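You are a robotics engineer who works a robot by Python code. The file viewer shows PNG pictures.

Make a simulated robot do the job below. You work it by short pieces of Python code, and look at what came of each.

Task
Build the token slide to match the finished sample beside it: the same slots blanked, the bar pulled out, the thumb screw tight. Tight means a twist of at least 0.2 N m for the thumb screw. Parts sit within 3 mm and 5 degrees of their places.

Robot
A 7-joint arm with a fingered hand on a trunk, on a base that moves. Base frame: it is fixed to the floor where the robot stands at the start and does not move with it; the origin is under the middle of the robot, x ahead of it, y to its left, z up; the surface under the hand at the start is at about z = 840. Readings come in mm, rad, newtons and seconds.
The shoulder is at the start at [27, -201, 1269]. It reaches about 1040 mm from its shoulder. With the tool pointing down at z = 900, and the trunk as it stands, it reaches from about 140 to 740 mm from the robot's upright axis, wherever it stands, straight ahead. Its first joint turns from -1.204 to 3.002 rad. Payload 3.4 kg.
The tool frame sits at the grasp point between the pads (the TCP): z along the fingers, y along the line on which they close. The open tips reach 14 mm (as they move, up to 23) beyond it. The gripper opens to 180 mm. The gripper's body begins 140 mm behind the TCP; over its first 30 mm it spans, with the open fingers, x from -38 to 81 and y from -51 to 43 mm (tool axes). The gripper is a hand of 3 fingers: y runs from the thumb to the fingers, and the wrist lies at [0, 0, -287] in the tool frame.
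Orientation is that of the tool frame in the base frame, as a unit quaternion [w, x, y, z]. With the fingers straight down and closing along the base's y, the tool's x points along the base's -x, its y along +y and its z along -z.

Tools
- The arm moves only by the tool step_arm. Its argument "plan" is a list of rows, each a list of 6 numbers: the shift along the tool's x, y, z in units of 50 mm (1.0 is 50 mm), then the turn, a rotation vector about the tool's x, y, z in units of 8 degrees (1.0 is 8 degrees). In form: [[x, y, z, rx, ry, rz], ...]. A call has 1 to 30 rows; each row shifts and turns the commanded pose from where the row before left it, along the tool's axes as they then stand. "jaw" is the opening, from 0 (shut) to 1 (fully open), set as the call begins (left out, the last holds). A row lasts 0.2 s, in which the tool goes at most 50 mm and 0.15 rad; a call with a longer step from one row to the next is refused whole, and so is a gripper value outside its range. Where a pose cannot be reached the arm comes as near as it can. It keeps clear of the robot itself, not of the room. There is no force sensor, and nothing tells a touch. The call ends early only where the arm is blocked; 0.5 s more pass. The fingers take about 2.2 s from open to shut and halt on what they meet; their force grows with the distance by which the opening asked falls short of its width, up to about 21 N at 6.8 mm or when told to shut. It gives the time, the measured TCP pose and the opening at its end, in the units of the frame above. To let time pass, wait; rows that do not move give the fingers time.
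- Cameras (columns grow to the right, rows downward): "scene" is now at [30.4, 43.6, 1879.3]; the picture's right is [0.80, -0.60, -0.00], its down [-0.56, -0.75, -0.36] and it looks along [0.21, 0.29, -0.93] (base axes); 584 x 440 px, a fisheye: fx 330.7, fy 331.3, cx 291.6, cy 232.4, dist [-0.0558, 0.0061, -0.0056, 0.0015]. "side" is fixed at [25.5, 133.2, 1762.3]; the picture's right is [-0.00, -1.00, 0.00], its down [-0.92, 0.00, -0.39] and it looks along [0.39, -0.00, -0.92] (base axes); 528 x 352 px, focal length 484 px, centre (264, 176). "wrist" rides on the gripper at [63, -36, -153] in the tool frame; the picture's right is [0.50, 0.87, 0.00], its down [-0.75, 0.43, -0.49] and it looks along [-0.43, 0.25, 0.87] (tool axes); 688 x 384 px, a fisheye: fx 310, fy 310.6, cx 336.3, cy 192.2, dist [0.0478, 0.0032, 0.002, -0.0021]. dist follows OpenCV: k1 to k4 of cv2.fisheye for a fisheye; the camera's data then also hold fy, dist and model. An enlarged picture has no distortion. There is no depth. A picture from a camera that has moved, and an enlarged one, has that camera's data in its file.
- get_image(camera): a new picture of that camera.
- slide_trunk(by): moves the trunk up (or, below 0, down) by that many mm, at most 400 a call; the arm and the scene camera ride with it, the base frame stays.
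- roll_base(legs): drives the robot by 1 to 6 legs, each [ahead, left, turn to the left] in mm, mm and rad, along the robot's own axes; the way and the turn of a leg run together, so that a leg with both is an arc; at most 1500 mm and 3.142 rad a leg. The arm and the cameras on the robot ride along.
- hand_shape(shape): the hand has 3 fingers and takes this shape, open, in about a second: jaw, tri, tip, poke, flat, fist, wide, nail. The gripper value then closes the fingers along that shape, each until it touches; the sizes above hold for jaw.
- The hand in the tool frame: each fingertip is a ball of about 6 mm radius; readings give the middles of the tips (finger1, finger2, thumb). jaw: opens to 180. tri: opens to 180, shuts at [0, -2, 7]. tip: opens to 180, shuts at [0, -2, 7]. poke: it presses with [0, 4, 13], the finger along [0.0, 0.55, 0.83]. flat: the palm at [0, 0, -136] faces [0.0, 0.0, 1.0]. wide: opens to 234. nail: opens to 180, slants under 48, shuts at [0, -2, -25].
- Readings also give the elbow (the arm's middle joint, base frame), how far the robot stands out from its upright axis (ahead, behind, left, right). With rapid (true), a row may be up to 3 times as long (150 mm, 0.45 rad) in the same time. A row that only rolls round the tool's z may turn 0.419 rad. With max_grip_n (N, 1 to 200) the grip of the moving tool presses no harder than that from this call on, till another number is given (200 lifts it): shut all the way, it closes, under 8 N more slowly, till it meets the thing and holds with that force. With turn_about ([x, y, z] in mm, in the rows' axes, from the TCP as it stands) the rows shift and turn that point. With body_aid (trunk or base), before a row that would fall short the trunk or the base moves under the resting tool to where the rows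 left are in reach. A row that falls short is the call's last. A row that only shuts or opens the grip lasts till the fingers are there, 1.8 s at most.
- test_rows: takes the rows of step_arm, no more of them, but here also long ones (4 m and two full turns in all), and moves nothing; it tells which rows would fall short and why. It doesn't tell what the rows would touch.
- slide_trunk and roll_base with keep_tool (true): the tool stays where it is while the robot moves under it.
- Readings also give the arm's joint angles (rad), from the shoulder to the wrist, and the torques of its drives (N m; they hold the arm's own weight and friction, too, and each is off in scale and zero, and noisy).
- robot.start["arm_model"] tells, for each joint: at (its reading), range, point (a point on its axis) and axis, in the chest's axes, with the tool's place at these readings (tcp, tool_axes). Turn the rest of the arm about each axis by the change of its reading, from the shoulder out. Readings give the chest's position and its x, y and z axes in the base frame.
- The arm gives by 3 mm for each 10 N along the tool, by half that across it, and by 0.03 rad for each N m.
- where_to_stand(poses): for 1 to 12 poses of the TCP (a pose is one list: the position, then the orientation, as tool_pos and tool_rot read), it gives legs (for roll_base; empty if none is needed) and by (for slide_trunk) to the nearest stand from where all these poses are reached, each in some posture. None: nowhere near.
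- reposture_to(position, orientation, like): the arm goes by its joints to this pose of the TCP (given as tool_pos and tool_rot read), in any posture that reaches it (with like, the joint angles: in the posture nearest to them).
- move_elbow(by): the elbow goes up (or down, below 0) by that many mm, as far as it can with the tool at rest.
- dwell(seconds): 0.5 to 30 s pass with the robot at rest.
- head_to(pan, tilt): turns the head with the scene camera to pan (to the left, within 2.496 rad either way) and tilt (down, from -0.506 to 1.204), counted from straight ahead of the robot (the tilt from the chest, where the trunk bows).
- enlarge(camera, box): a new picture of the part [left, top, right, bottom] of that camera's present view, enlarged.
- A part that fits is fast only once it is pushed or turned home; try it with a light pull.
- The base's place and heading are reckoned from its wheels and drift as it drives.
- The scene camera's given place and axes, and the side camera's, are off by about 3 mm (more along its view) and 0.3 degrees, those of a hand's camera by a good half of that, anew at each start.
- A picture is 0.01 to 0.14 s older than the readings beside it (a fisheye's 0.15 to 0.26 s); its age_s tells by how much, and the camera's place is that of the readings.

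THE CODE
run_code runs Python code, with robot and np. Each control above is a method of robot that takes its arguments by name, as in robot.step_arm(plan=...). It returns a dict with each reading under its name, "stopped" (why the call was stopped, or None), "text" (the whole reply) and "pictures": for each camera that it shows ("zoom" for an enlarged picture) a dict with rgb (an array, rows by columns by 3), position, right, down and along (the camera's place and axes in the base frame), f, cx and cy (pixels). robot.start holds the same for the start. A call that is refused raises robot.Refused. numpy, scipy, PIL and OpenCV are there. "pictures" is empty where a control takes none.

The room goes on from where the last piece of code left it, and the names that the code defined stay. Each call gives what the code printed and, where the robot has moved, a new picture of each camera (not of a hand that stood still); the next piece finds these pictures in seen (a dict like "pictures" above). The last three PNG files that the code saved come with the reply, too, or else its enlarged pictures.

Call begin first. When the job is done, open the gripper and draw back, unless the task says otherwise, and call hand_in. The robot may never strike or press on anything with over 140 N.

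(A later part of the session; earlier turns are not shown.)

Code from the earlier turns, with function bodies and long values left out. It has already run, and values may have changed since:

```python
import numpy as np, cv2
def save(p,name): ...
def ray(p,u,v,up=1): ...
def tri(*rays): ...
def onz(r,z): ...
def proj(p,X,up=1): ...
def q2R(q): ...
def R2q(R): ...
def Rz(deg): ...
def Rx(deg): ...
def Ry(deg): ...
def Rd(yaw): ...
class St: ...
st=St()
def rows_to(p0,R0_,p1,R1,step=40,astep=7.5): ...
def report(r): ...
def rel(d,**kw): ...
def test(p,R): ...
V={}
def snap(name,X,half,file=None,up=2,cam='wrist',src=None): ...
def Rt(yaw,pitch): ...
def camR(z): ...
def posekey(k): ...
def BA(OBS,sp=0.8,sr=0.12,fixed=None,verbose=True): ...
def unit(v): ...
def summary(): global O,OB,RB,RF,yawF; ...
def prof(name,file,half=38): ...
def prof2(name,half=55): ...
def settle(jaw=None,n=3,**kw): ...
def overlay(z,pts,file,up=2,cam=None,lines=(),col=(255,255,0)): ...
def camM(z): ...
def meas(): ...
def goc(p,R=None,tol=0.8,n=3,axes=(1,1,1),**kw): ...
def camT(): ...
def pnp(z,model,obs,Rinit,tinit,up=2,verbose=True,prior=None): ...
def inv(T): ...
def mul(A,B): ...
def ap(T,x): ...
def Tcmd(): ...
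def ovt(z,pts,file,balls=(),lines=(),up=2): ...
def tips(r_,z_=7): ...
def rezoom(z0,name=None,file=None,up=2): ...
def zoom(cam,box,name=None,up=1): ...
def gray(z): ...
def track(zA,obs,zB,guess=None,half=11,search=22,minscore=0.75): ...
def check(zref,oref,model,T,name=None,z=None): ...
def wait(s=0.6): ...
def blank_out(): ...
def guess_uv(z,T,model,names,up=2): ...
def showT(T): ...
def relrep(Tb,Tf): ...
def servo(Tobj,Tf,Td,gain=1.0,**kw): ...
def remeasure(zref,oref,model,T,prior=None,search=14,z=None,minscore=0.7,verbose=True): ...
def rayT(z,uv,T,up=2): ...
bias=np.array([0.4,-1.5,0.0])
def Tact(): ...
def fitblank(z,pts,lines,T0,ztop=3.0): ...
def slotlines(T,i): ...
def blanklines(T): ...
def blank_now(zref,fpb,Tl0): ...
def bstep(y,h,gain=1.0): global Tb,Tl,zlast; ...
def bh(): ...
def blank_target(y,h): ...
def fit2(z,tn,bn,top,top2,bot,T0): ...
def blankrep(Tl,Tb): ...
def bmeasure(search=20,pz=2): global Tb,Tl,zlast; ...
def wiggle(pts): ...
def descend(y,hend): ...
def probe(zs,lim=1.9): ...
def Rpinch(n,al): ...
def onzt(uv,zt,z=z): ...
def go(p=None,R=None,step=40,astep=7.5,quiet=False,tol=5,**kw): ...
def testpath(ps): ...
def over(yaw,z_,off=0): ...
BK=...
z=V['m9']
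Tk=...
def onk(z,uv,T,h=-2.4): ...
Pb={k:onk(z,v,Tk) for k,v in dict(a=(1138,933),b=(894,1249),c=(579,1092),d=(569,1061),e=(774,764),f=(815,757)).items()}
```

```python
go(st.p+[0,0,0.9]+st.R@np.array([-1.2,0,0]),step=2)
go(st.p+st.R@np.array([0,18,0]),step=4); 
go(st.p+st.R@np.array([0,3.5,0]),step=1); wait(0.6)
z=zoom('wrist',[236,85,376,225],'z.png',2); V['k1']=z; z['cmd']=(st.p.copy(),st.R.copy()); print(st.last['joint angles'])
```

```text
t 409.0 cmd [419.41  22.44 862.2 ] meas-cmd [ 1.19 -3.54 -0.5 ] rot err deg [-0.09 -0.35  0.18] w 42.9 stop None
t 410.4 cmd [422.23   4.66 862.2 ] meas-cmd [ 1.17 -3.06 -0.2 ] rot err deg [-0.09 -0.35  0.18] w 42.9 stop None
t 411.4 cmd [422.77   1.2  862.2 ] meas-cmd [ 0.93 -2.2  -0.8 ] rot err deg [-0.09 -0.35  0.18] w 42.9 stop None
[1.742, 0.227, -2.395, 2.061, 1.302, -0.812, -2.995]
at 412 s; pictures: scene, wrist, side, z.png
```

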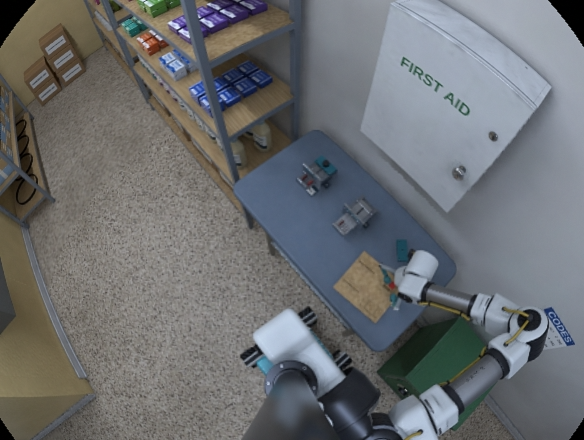

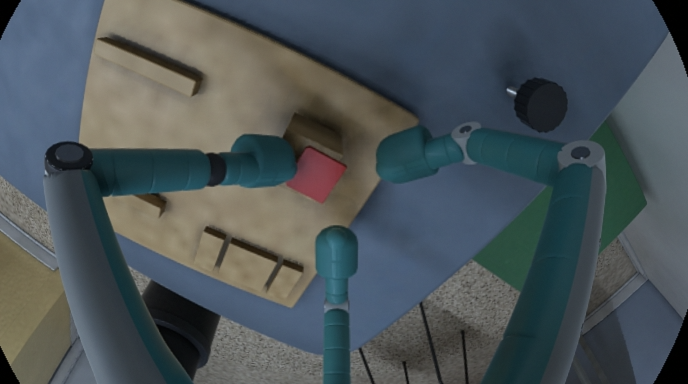

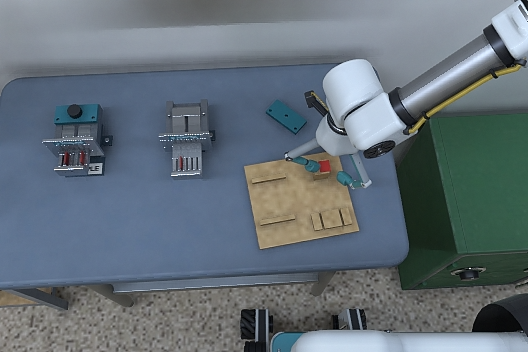

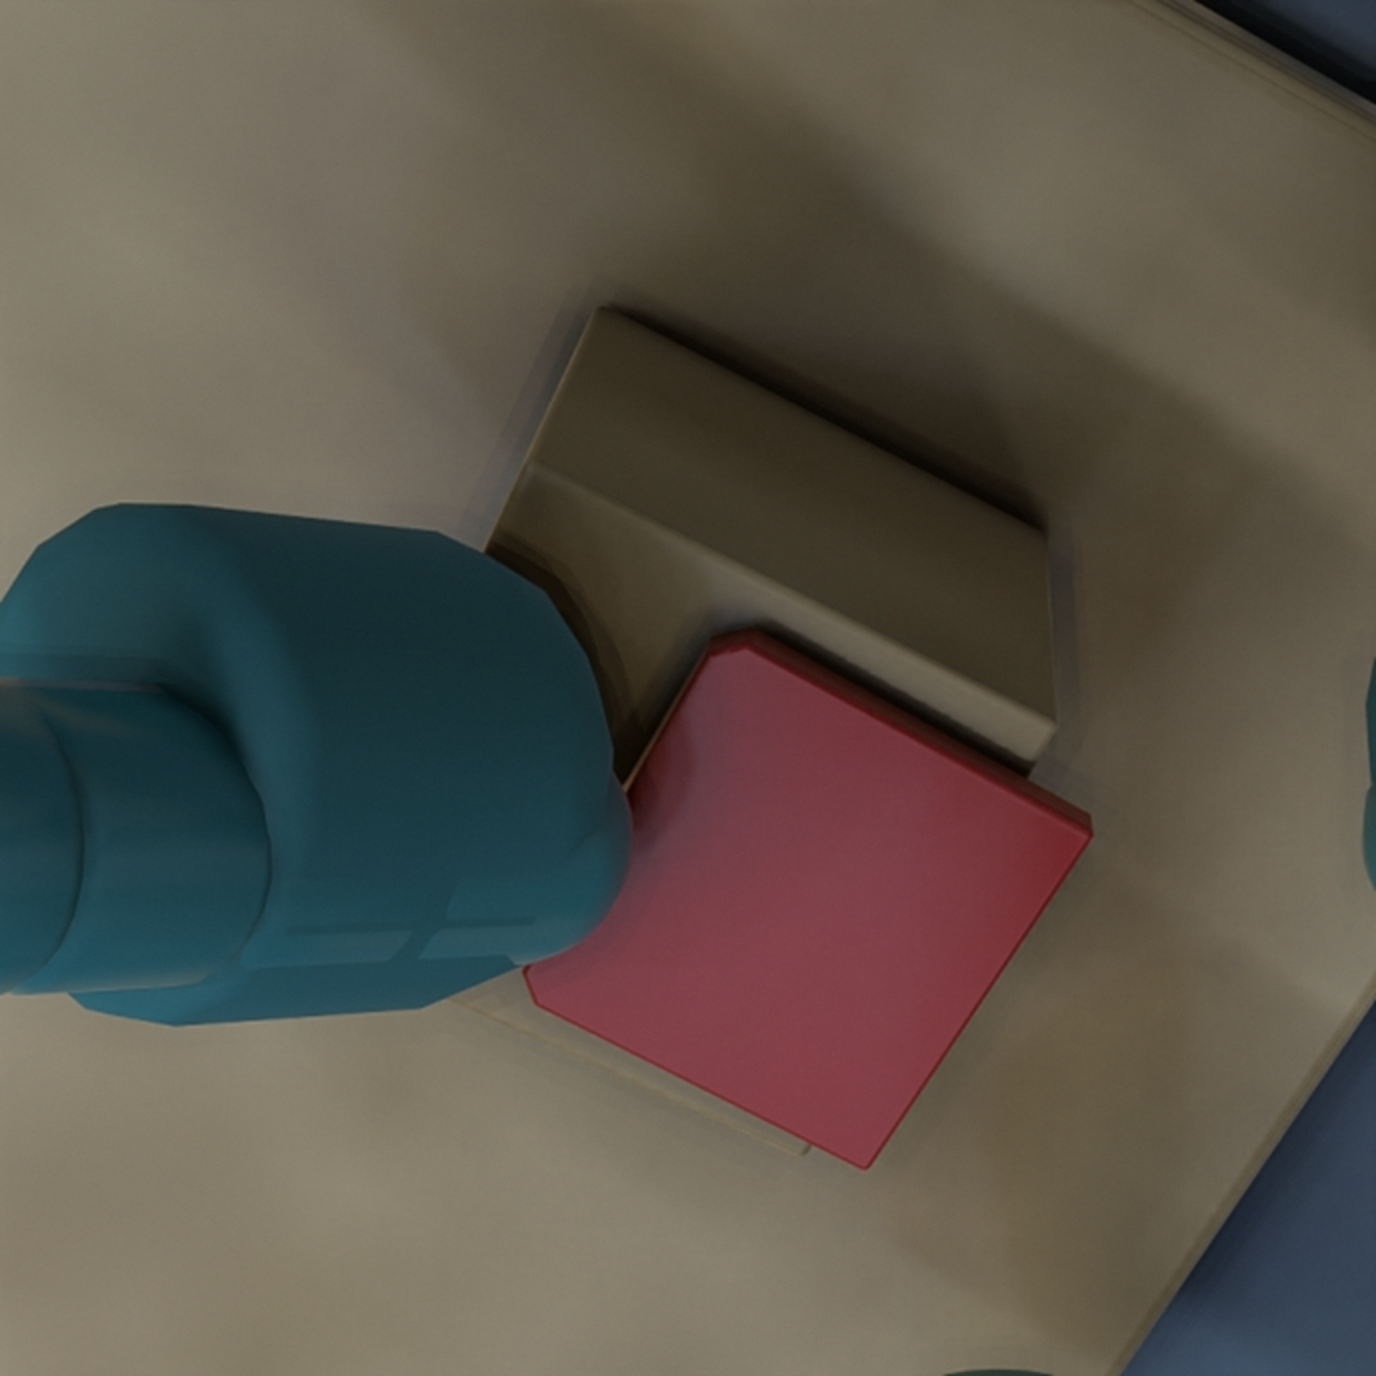

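```python
def kmeas(z,ko,bo,T0):
    Tk=pnp(z,BK,ko,T0[0],T0[1],prior=[10,10,1,0.2,0.2,1]); 
    Pb={k:onk(z,v,Tk) for k,v in bo.items()}; print('block',Tk[1],{k:v[:2].round(2) for k,v in Pb.items()}, 'overhang',(Pb['a'][1]+Pb['b'][1])/2-15)
    return Tk,Pb
Tk1,_=kmeas(V['k1'],{'pp':(530,464),'pm':(1058,723),'mm':(806,1158),'pp0':(600,305),'pm0':(1045,528)},dict(a=(1094,835),b=(866,1169),f=(750,648)),(Tk[0],Tk[1]+[1.2,-21.5,0.9]))
go(st.p+st.R@np.array([0,3,0]),step=1); wait(0.6)
z=rezoom(V['k1'],'k2','z.png')
```

```text
pnp rms 1.52 worst pm0 4.0 delta [-0.6  -0.37 -0.12  0.04  0.06 -0.05]
block [ -0.09 -19.4  -14.32] {'a': array([11.18, 19.15]), 'b': array([-12.82,  17.78]), 'f': array([12.21, -1.33])} overhang 3.465582455564366
t 412.9 cmd [423.24  -1.76 862.2 ] meas-cmd [ 0.06 -1.94  0.5 ] rot err deg [-0.09 -0.35  0.18] w 42.9 stop None
at 414 s; pictures: scene, wrist, side, z.png
```

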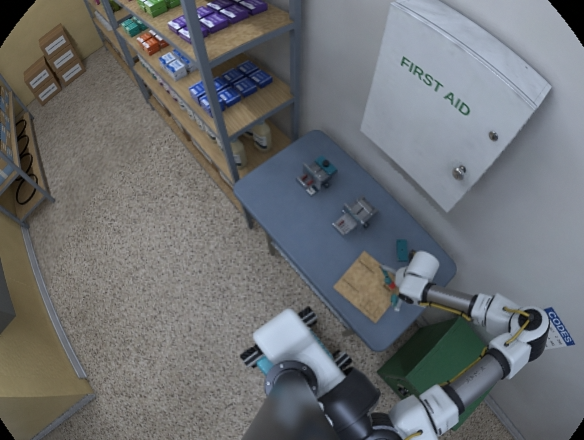

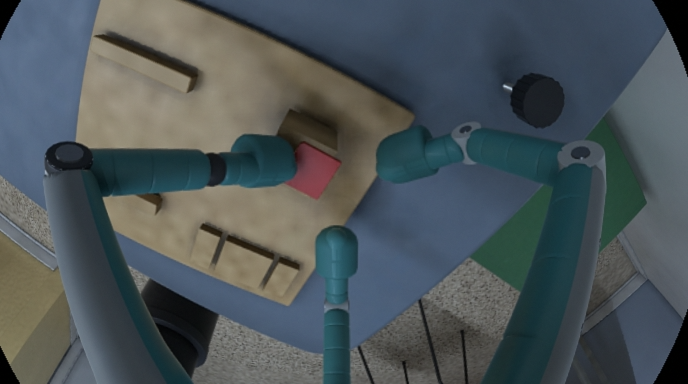

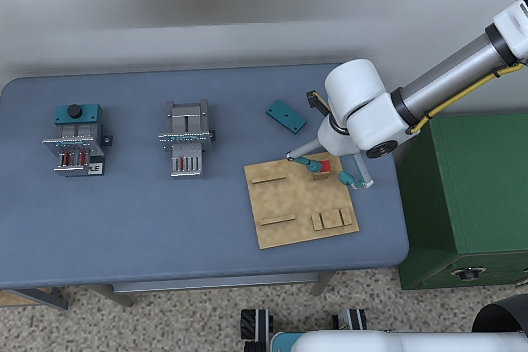

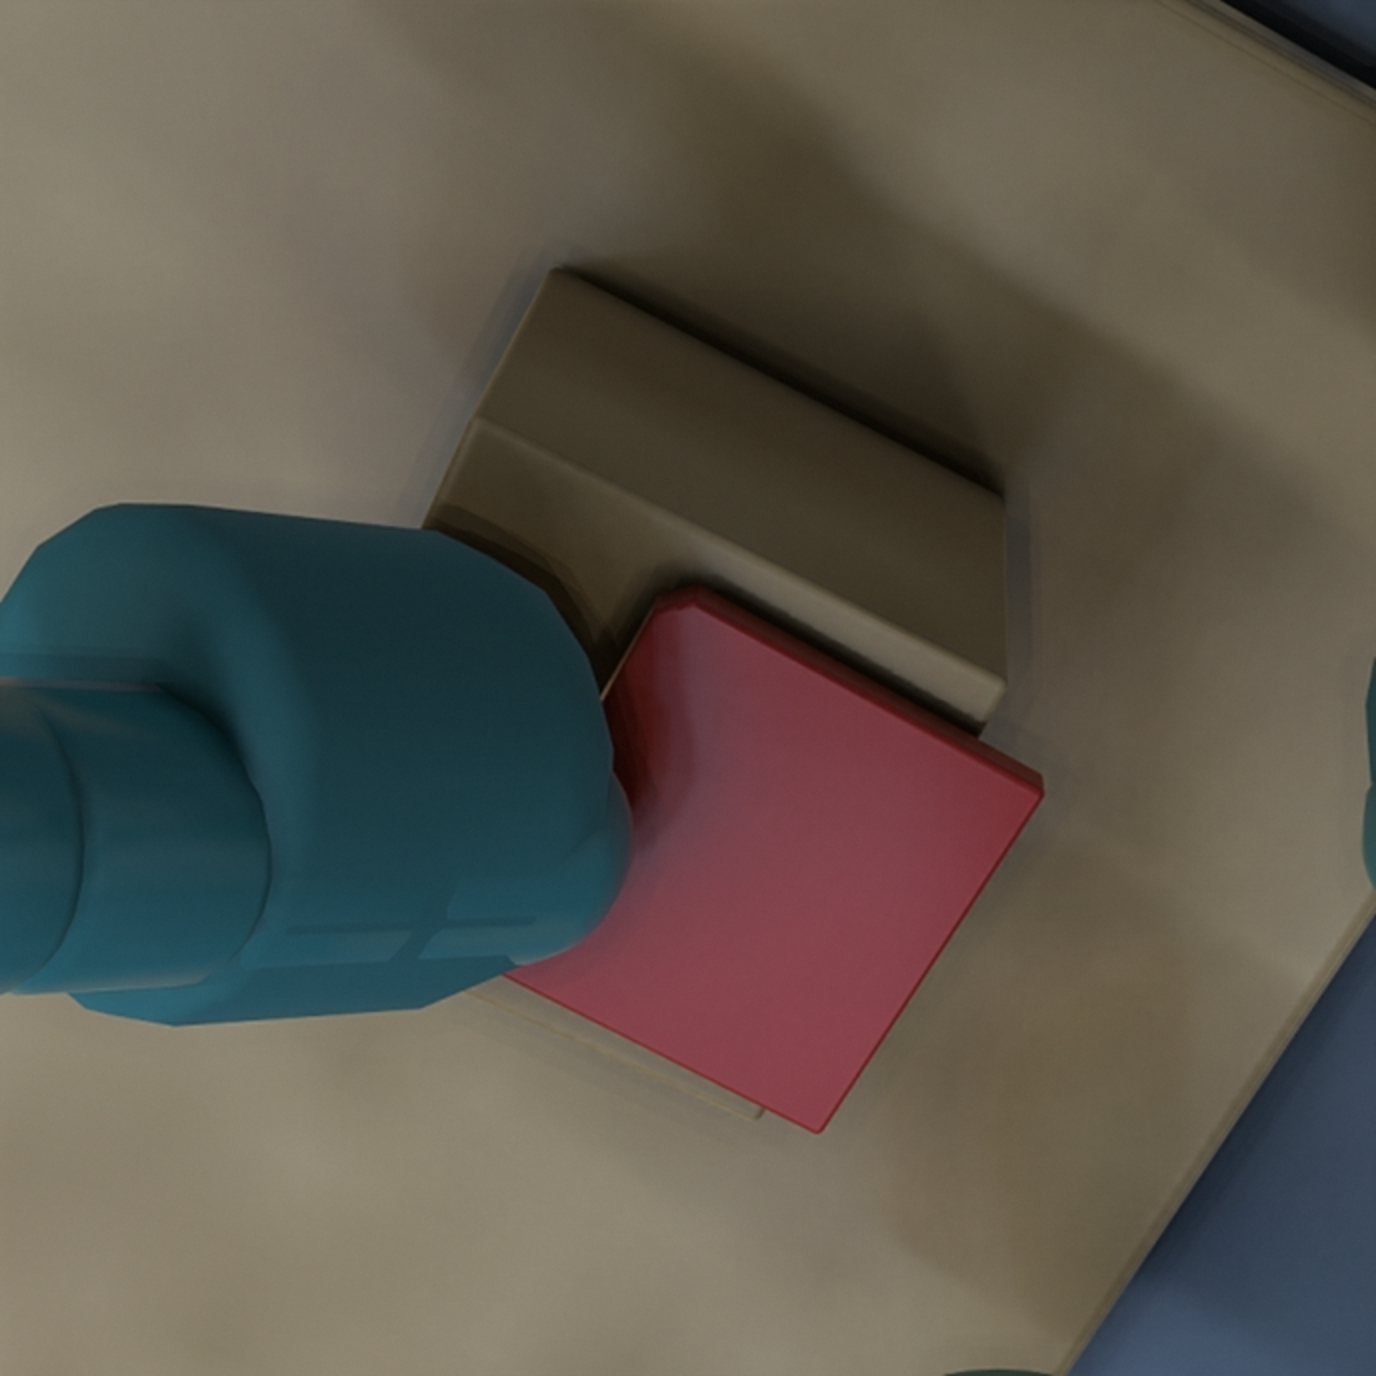

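```python
Tk2,_=kmeas(V['k2'],{'pp':(475,420),'pm':(1007,685),'mm':(758,1121),'pp0':(555,267),'pm0':(1003,495)},dict(a=(1045,796),b=(820,1134),f=(696,605)),(Tk1[0],Tk1[1]+[0,-3,0]))
go(st.p+st.R@np.array([0,3,0]),step=1); wait(0.6)
z=rezoom(V['k1'],'k3','z.png')
```

```text
pnp rms 1.0 worst pm0 2.4 delta [ 0.45 -0.3   0.53 -0.04  0.13  0.15]
block [  0.34 -22.73 -13.76] {'a': array([11.25, 19.22]), 'b': array([-12.79,  17.96]), 'f': array([12.27, -1.4 ])} overhang 3.589749120058407
t 414.4 cmd [423.71  -4.72 862.2 ] meas-cmd [ 1.19 -1.88 -0.4 ] rot err deg [-0.09 -0.35  0.18] w 42.9 stop None
at 415 s; pictures: scene, wrist, side, z.png
```

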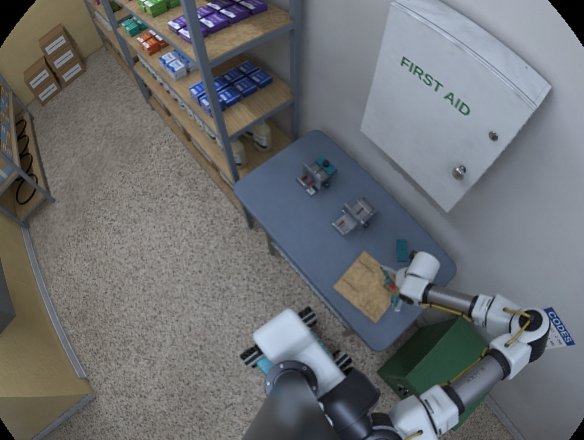

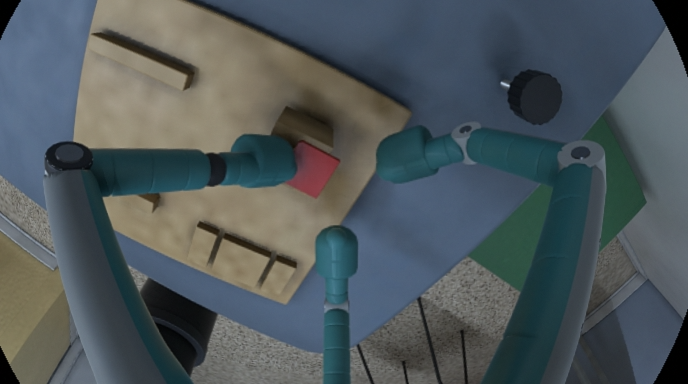

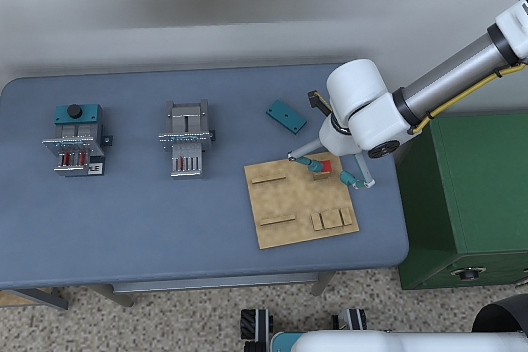

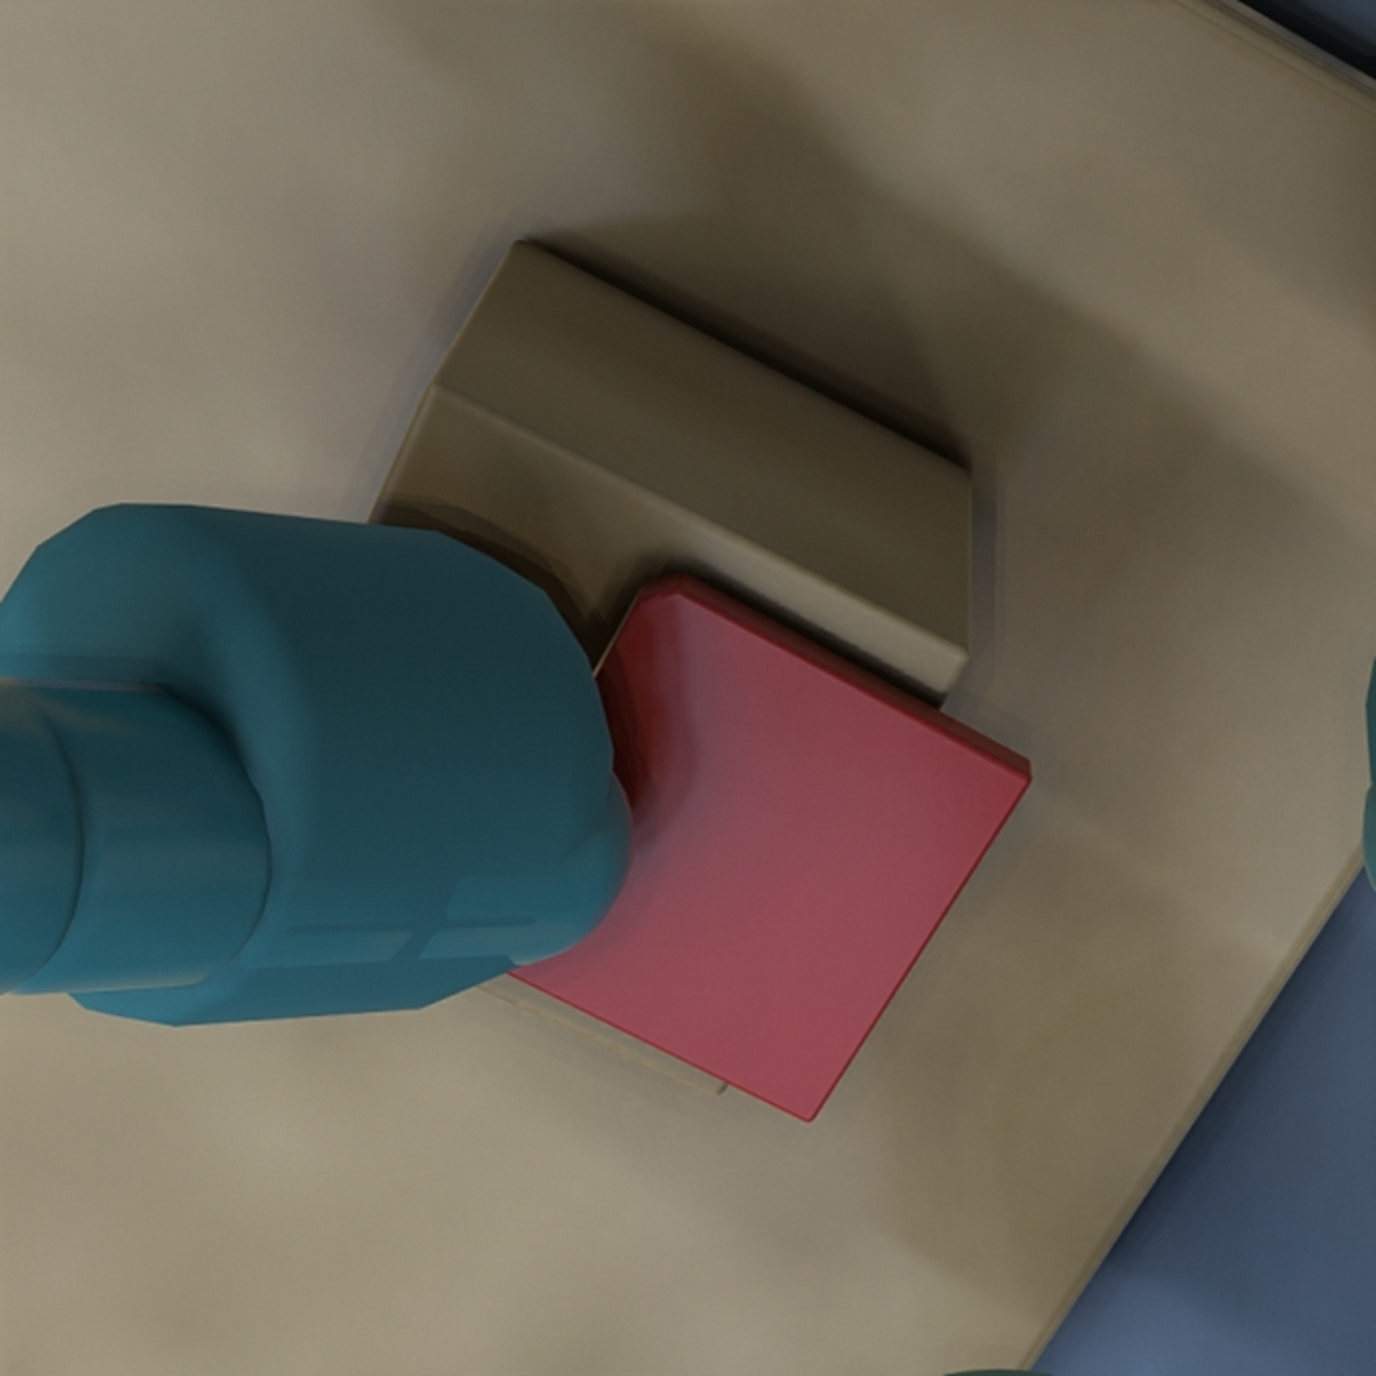

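```python
Tk3,_=kmeas(V['k3'],{'pp':(433,384),'pm':(969,655),'mm':(722,1095),'pp0':(518,238),'pm0':(970,469)},dict(a=(1032,780),b=(810,1122),f=(679,591)),(Tk2[0],Tk2[1]+[0,-3,0]))
go(st.p+st.R@np.array([-0.3,2.4,0]),step=0.8); wait(0.6)
z=rezoom(V['k1'],'k4','z.png')
```

```text
pnp rms 1.12 worst pp 2.0 delta [ 0.48  0.44  0.05  0.02 -0.05  0.07]
block [  0.83 -25.3  -13.73] {'a': array([11.15, 20.73]), 'b': array([-12.94,  19.7 ]), 'f': array([11.94,  0.07])} overhang 5.21383607796713
t 416.1 cmd [423.79  -7.14 862.2 ] meas-cmd [-0.69 -1.86  0.  ] rot err deg [-0.09 -0.35  0.18] w 43.3 stop None
at 417 s; pictures: scene, wrist, side, z.png
```

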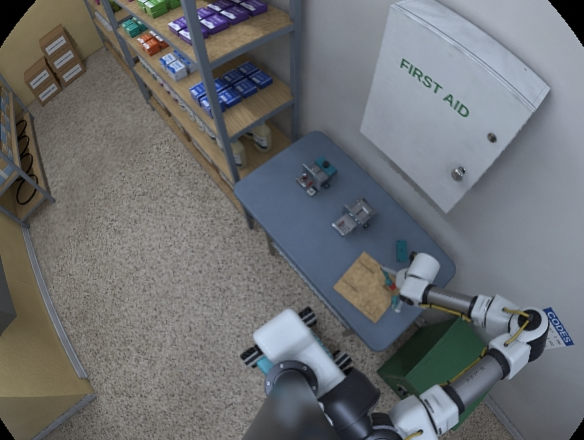

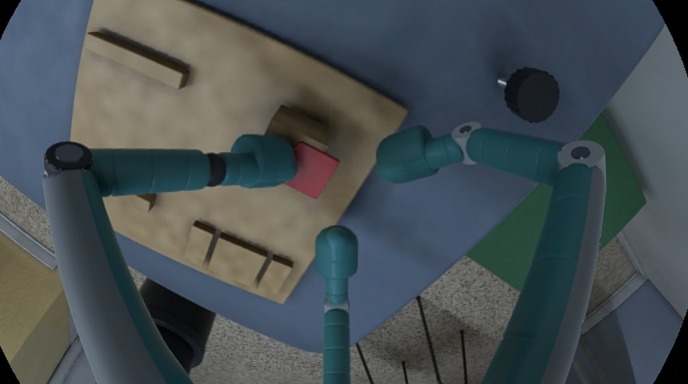

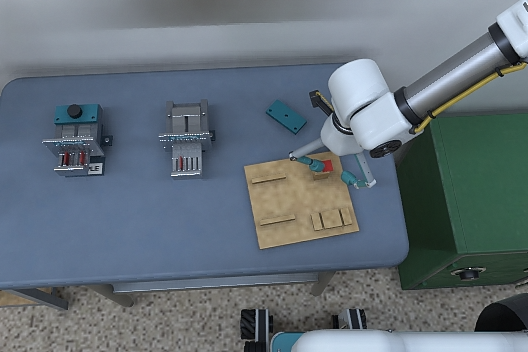

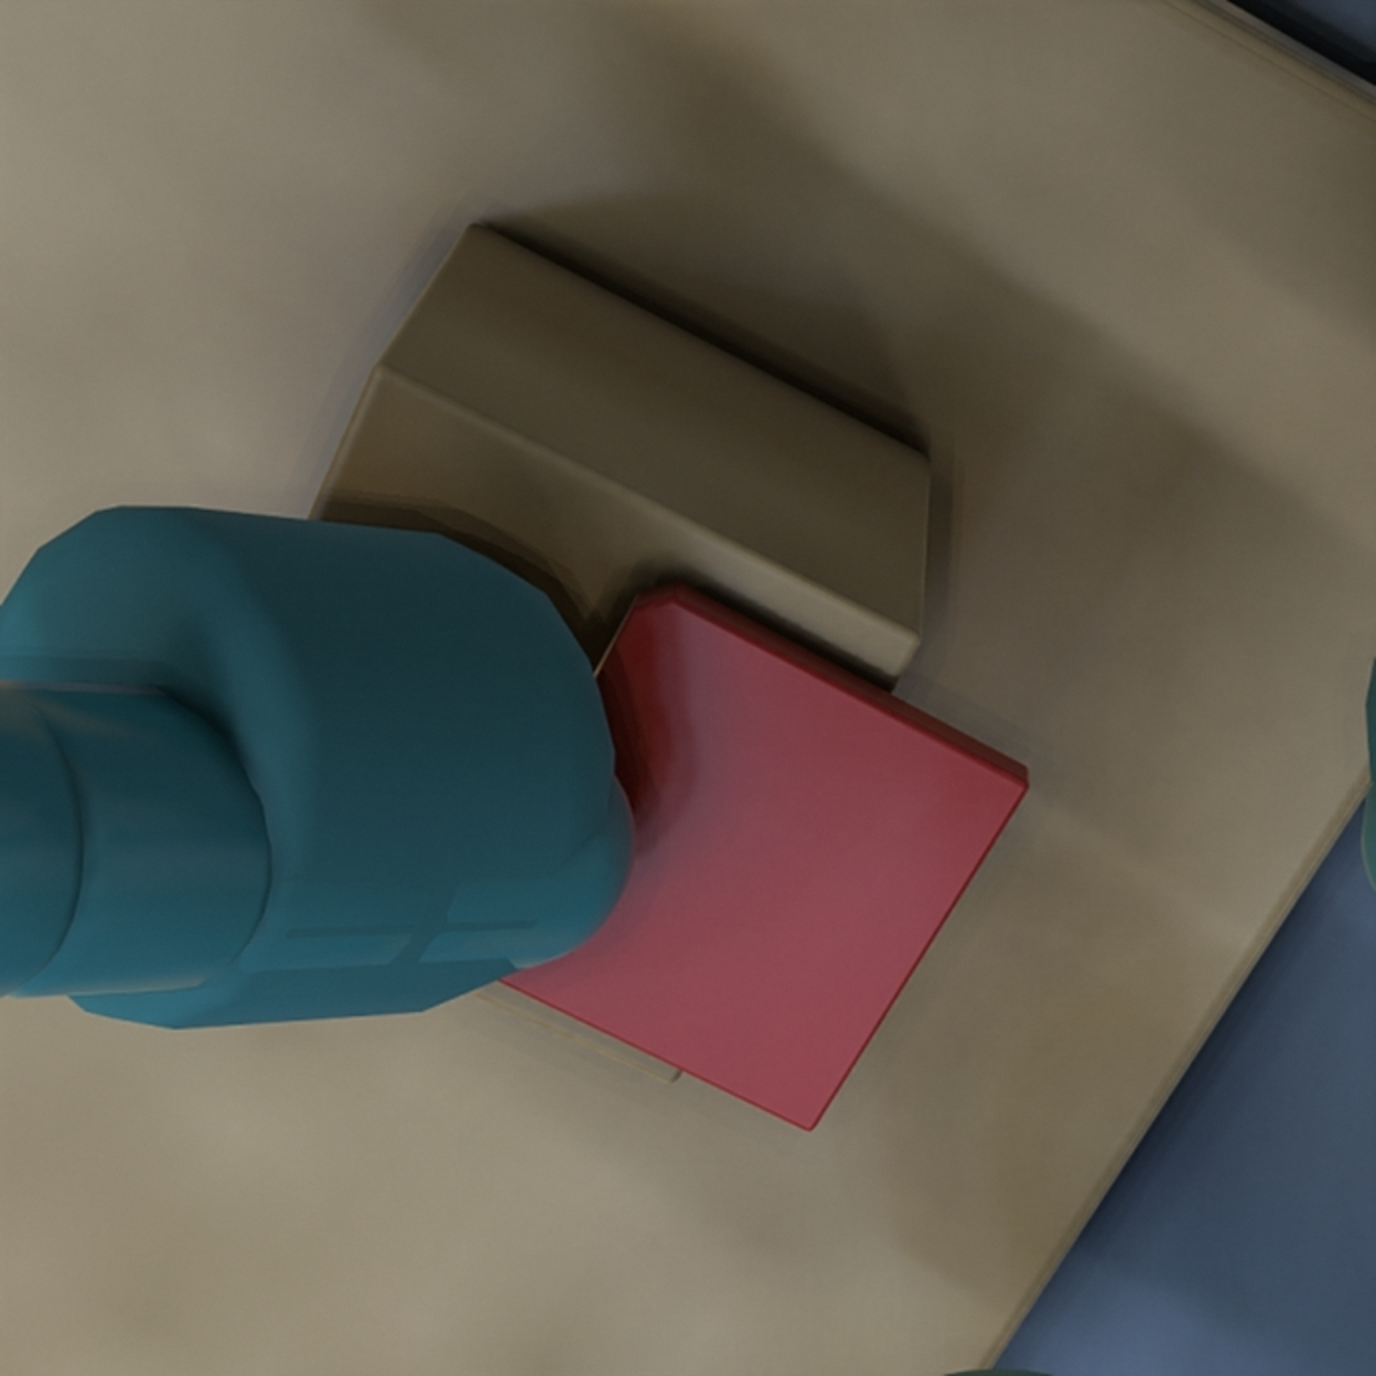

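```python
Tk4,_=kmeas(V['k4'],{'pp':(379,366),'pm':(921,638),'mm':(675,1083),'pp0':(473,222),'pm0':(928,458)},dict(a=(1030,786),b=(811,1131),f=(675,600)),(Tk3[0],Tk3[1]+[0,-2.4,0]))
```

```text
pnp rms 0.63 worst pm0 1.2 delta [-0.41 -0.27 -0.33 -0.03 -0.16  0.11]
block [  0.46 -27.99 -14.08] {'a': array([11.25, 23.41]), 'b': array([-12.9 ,  22.65]), 'f': array([11.81,  2.75])} overhang 8.02748290580616
at 417 s; pictures: none, as the robot has not moved
```

```python
go(st.p+st.R@np.array([0,0.6,0]),step=0.3); wait(0.5)
go(st.p+st.R@np.array([0,-5,0])+[0,0,1.5],step=1.5)
go(st.p+[0,0,14],step=5); wait(0.6)
z=rezoom(V['k1'],'k5','z.png'); print(st.last['joint angles'])
```

```text
t 417.6 cmd [423.89  -7.73 862.2 ] meas-cmd [ 1.11 -0.17  0.  ] rot err deg [-0.09 -0.35  0.18] w 42.8 stop None
t 419.5 cmd [423.1  -2.8 863.7] meas-cmd [-0.5 -1.7  0.9] rot err deg [-0.09 -0.35  0.18] w 43.7 stop None
t 420.5 cmd [423.1  -2.8 877.7] meas-cmd [-0.4 -3.7  1.1] rot err deg [-0.09 -0.35  0.18] w 43.7 stop None
[1.812, 0.209, -2.429, 2.093, 1.34, -0.766, -2.991]
at 421 s; pictures: scene, wrist, side, z.png
```

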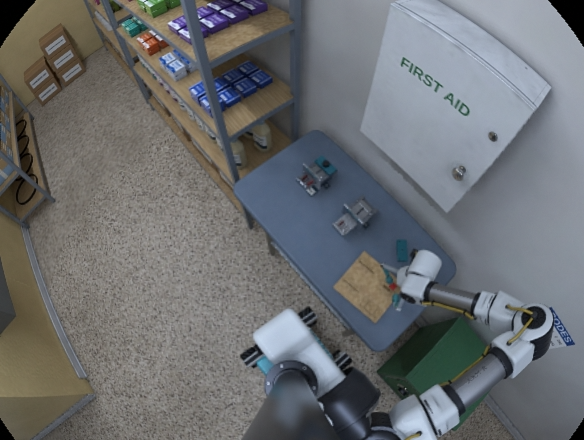

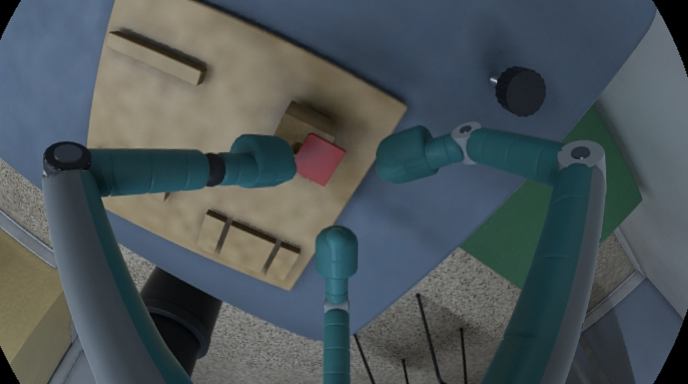

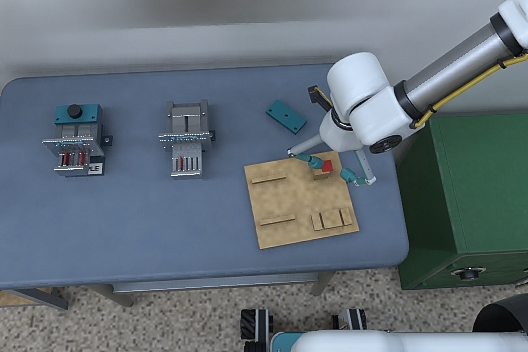

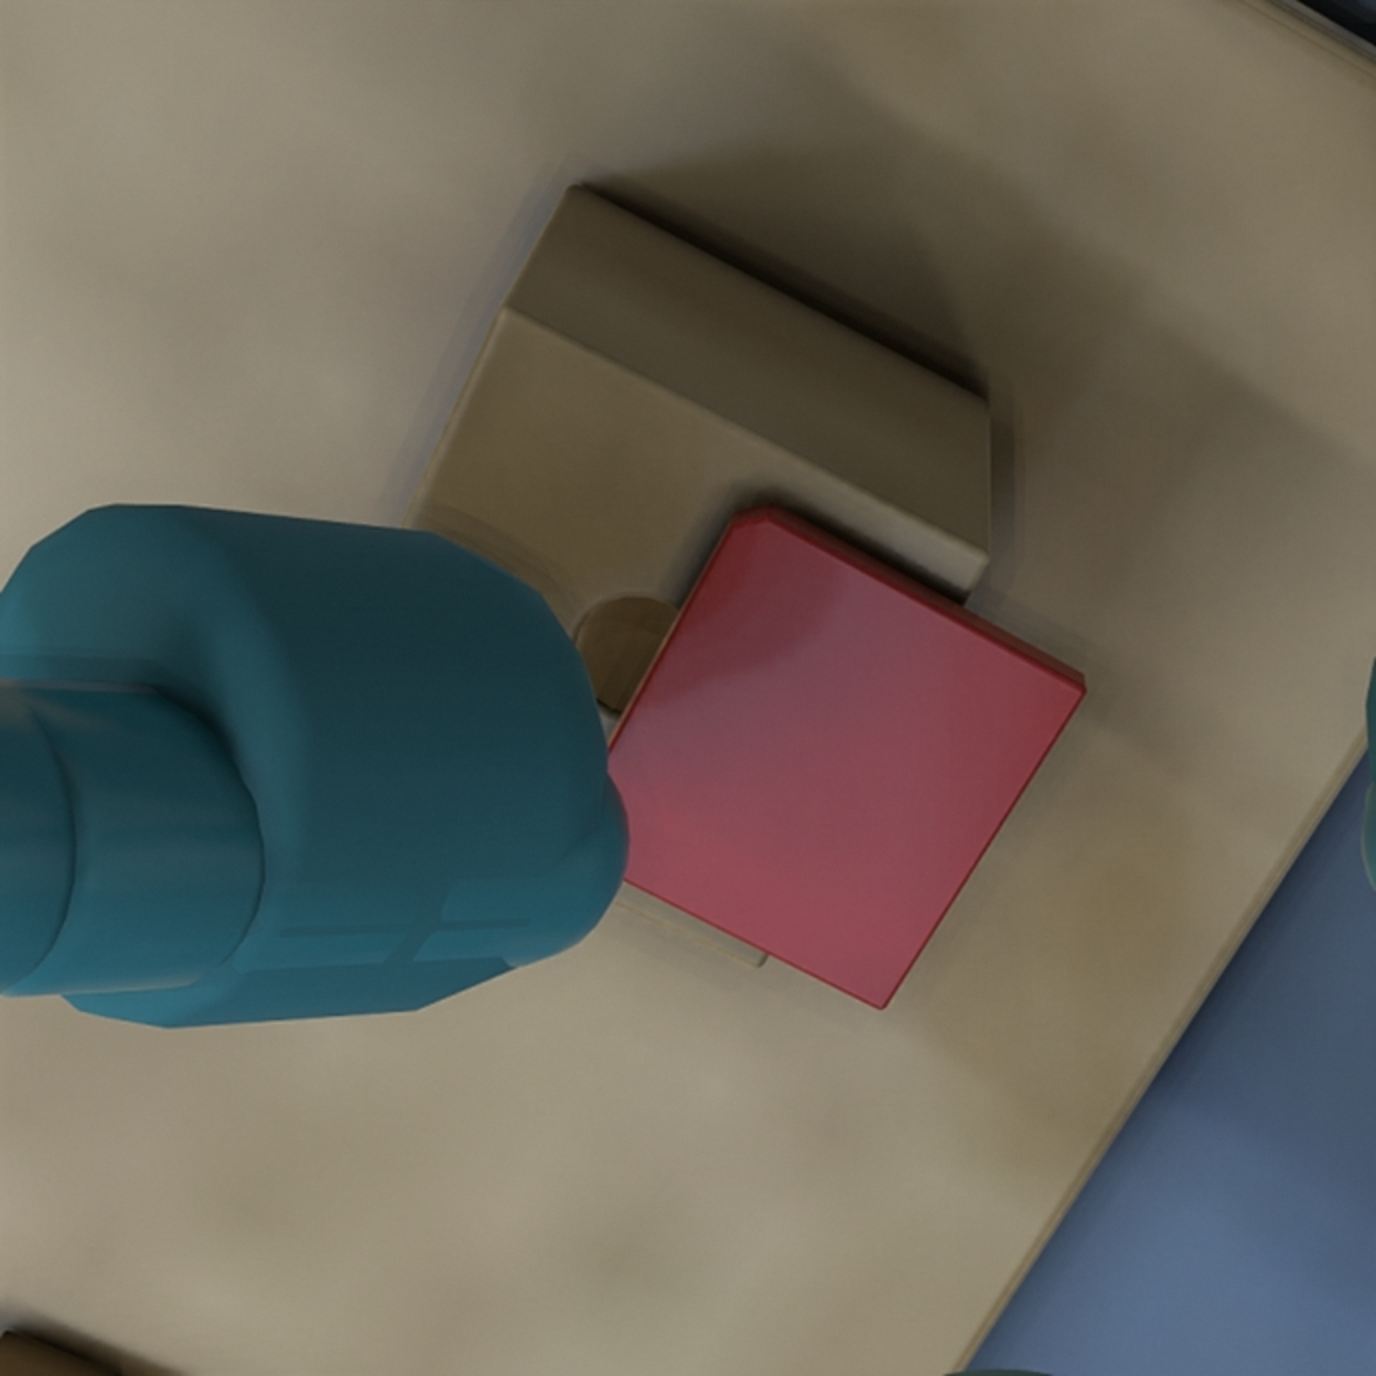

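```python
Tk5,Pb5=kmeas(V['k5'],{'pp':(505,306),'pm':(991,558),'mm':(762,968),'pp0':(573,184),'pm0':(988,401)},dict(a=(1087,691),b=(883,1010),f=(772,520)),(Tk4[0],Tk4[1]+[0,4.4,15.5]))
TkW=mul(Tact(),Tk5); print(TkW)
edgeW=ap(TkW,(Pb5['a']+Pb5['b'])/2+[0,0,1.2]); print('plain edge middle',edgeW, 'dir',TkW[0]@unit(Pb5['a']-Pb5['b']))
go(None,Rd(150))
go([400,0,990],Rd(95),step=25)
go(None,Rd(11)); print(st.last['joint angles'],st.last['elbow'])
r=robot.hand_shape(shape='jaw'); st.last=r
settle(0.11,2,max_grip_n=200); wait(1.5); print(st.last['gripper_width'],st.last['fingertips'],meas()[0]-st.p)
zs=zoom('side',[380,90,528,300],'s.png',2)
zc=zoom('scene',[360,280,540,440],'c.png',2)
```

```text
pnp rms 1.1 worst pm 2.2 delta [ 0.56 -0.52  1.08  0.   -0.03 -0.02]
block [  1.02 -24.1    2.5 ] {'a': array([11.17, 23.27]), 'b': array([-12.88,  22.41]), 'f': array([11.84,  2.84])} overhang 7.8369784026158555
(array([[ 0.98,  0.19, -0.  ],
       [ 0.19, -0.98,  0.  ],
       [-0.  , -0.  , -1.  ]]), array([420.74,  19.67, 875.2 ]))
plain edge middle [424.18  -2.93 876.31] dir [ 0.99  0.15 -0.  ]
t 422.9 cmd [423.1  -2.8 877.7] meas-cmd [ 0.2 -4.4  0.6] rot err deg [-0.03 -0.11  0.09] w 43.7 stop None
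t 425.0 cmd [400.   0. 990.] meas-cmd [-0.8 -1.7 -1.8] rot err deg [-0.09  0.24  0.27] w 43.7 stop None
t 428.0 cmd [400.   0. 990.] meas-cmd [ 1.  -2.7 -0.2] rot err deg [0.09 0.24 0.02] w 43.7 stop None
[1.782, 0.445, -2.014, 2.269, 1.489, -1.183, 0.037] [376.0, -341.0, 1415.0]
20.3 [[13.8, 8.0, 6.5], [-14.0, 7.8, 7.3], [0.1, -15.8, 7.7]] [ 1.2 -2.5 -1.2]
at 433 s; pictures: scene, wrist, side, s.png, c.png
```

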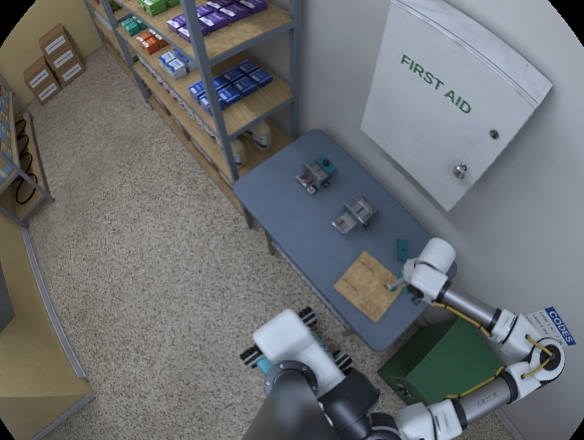

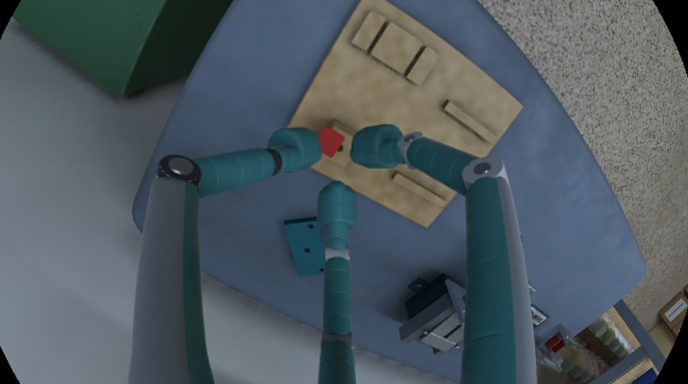

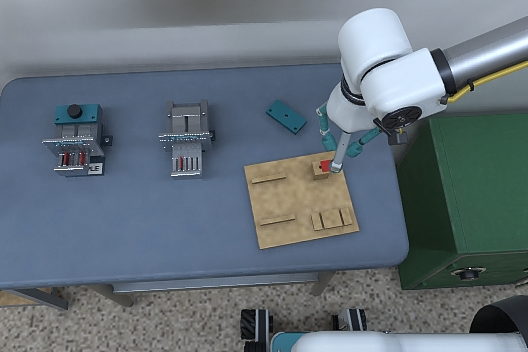

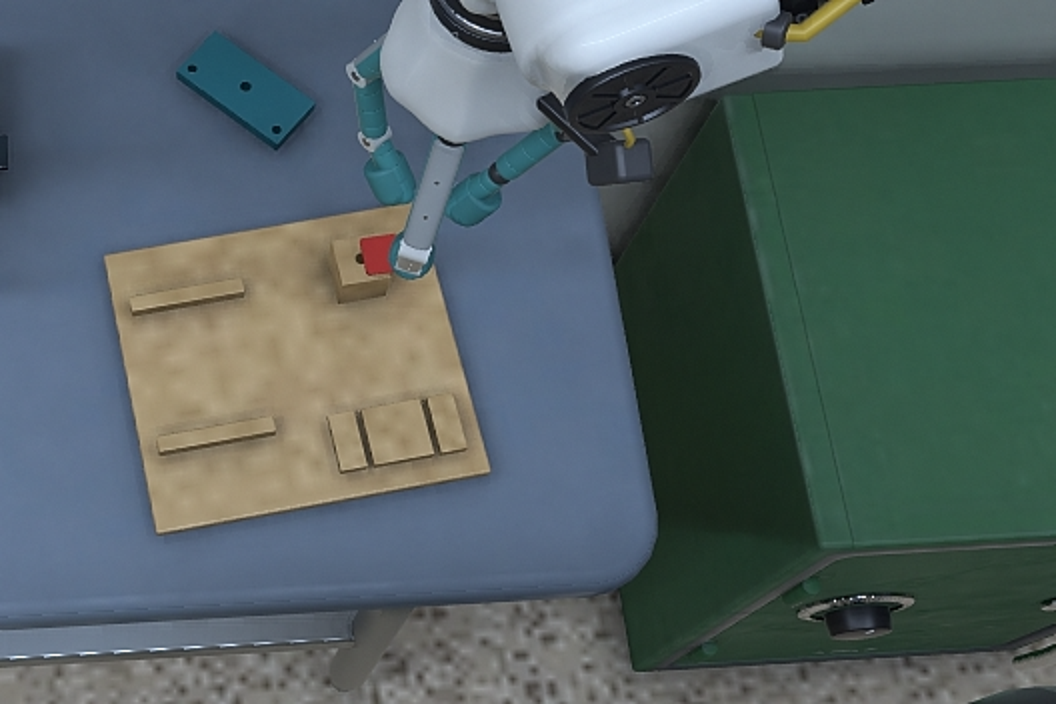

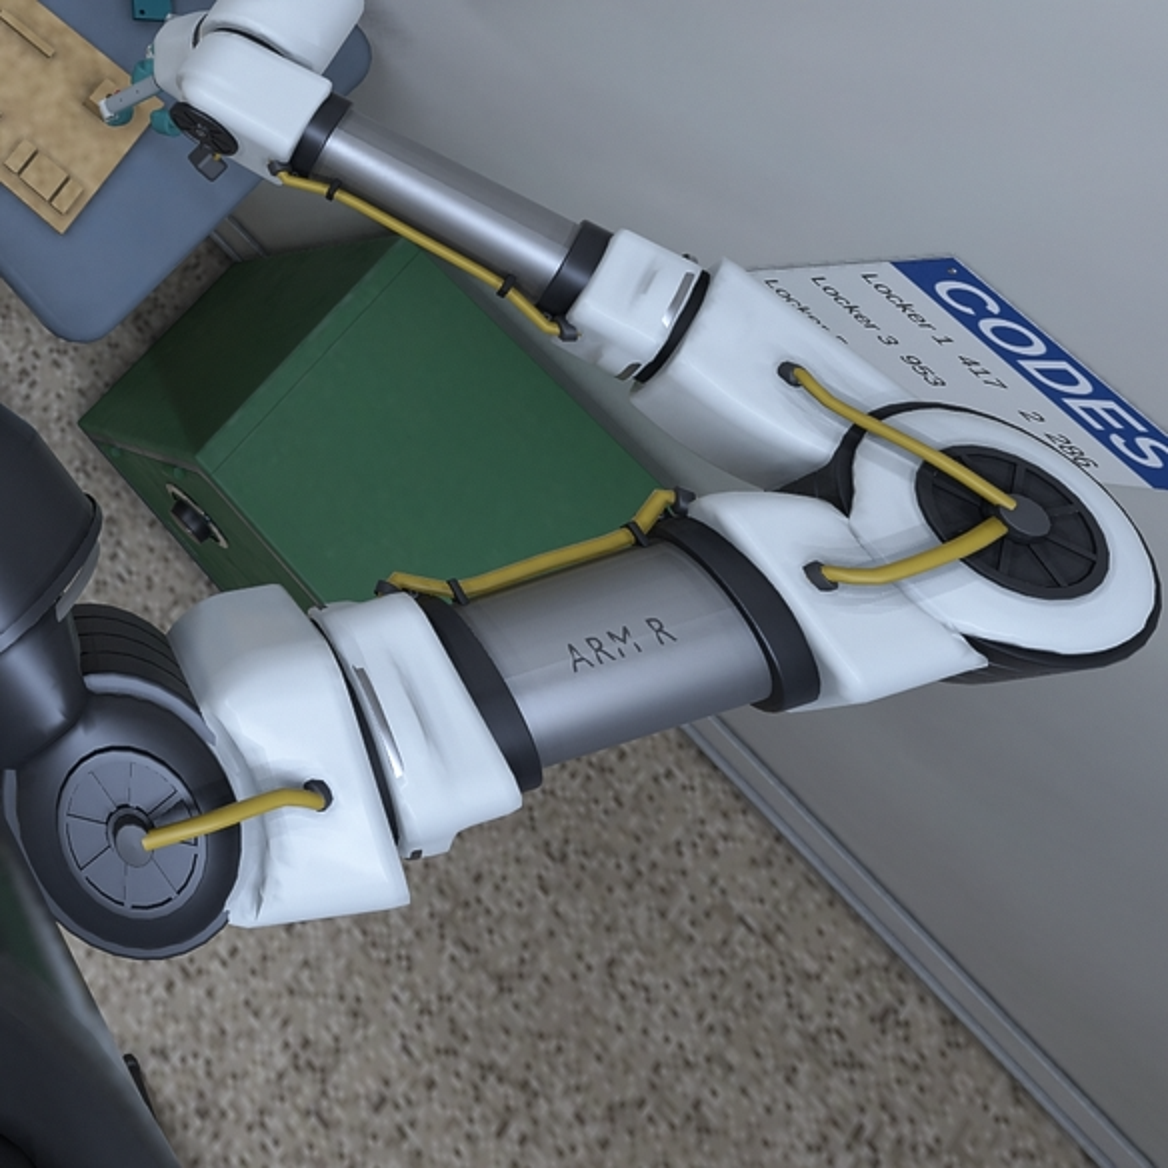

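```python
b0=onz(ray(zs,635,670,2),0); print('safe foot',b0)
o,d=ray(zs,818,548,2); X,e=tri((o,d),(b0,np.array([0,0,1.]))); print('safe top',X,e)
print(tri(ray(zs,818,548,2),ray(zc,197,457,2)))
nB=unit(np.array([0.165,-0.986,0]))
Rp=Rpinch(nB,14); print(Rp)
def pinch_p(depth,Rp=Rp,zc_=877.6):
    # lower balls' middle 'depth' inside the plain edge; plate's mid-plane at tool y=-1.8
    e=np.array([edgeW[0],edgeW[1],zc_])
    c=e-nB*(depth+1.45)
    return c-Rp@np.array([0,-1.8,7])-bias
print(pinch_p(2.3))
pa=pinch_p(2.3)+nB*40+[0,0,25]
print(testpath([([415,-30,990],Rpinch(nB,50)),(pa+[0,0,60],Rp),(pa,Rp),(pinch_p(2.3),Rp)]))
print(Rpinch(nB,90),st.R)
```

```text
safe foot [ 327.59 -364.83    0.  ]
safe top [ 327.89 -364.65  536.38] [0.35 0.35]
(array([ 335.82, -369.33,  523.53]), array([4.38, 4.38]))
[[ 0.99  0.04 -0.16]
 [ 0.17 -0.24  0.96]
 [ 0.   -0.97 -0.24]]
[424.35  -4.86 877.55]
would fall short: row 8, 9, 10, 11, 12, 13 (row 8: joint 3, 7 at its end (1 is at the shoulder); short by 2.0 mm and 0.052 rad; another posture of the arm reaches the last pose; with body_aid the robot looks for a place from which the rows are in reach)
fingertips at the last pose, as now bent (base frame): [[437.0, 0.0, 868.0], [410.0, -5.0, 868.0], [422.0, 3.0, 891.0]]
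[[ 0.99  0.17 -0.  ]
 [ 0.17 -0.99  0.  ]
 [ 0.    0.   -1.  ]] [[-0.98 -0.19  0.  ]
 [-0.19  0.98  0.  ]
 [ 0.    0.   -1.  ]]
at 433 s; pictures: scene, wrist, side
```

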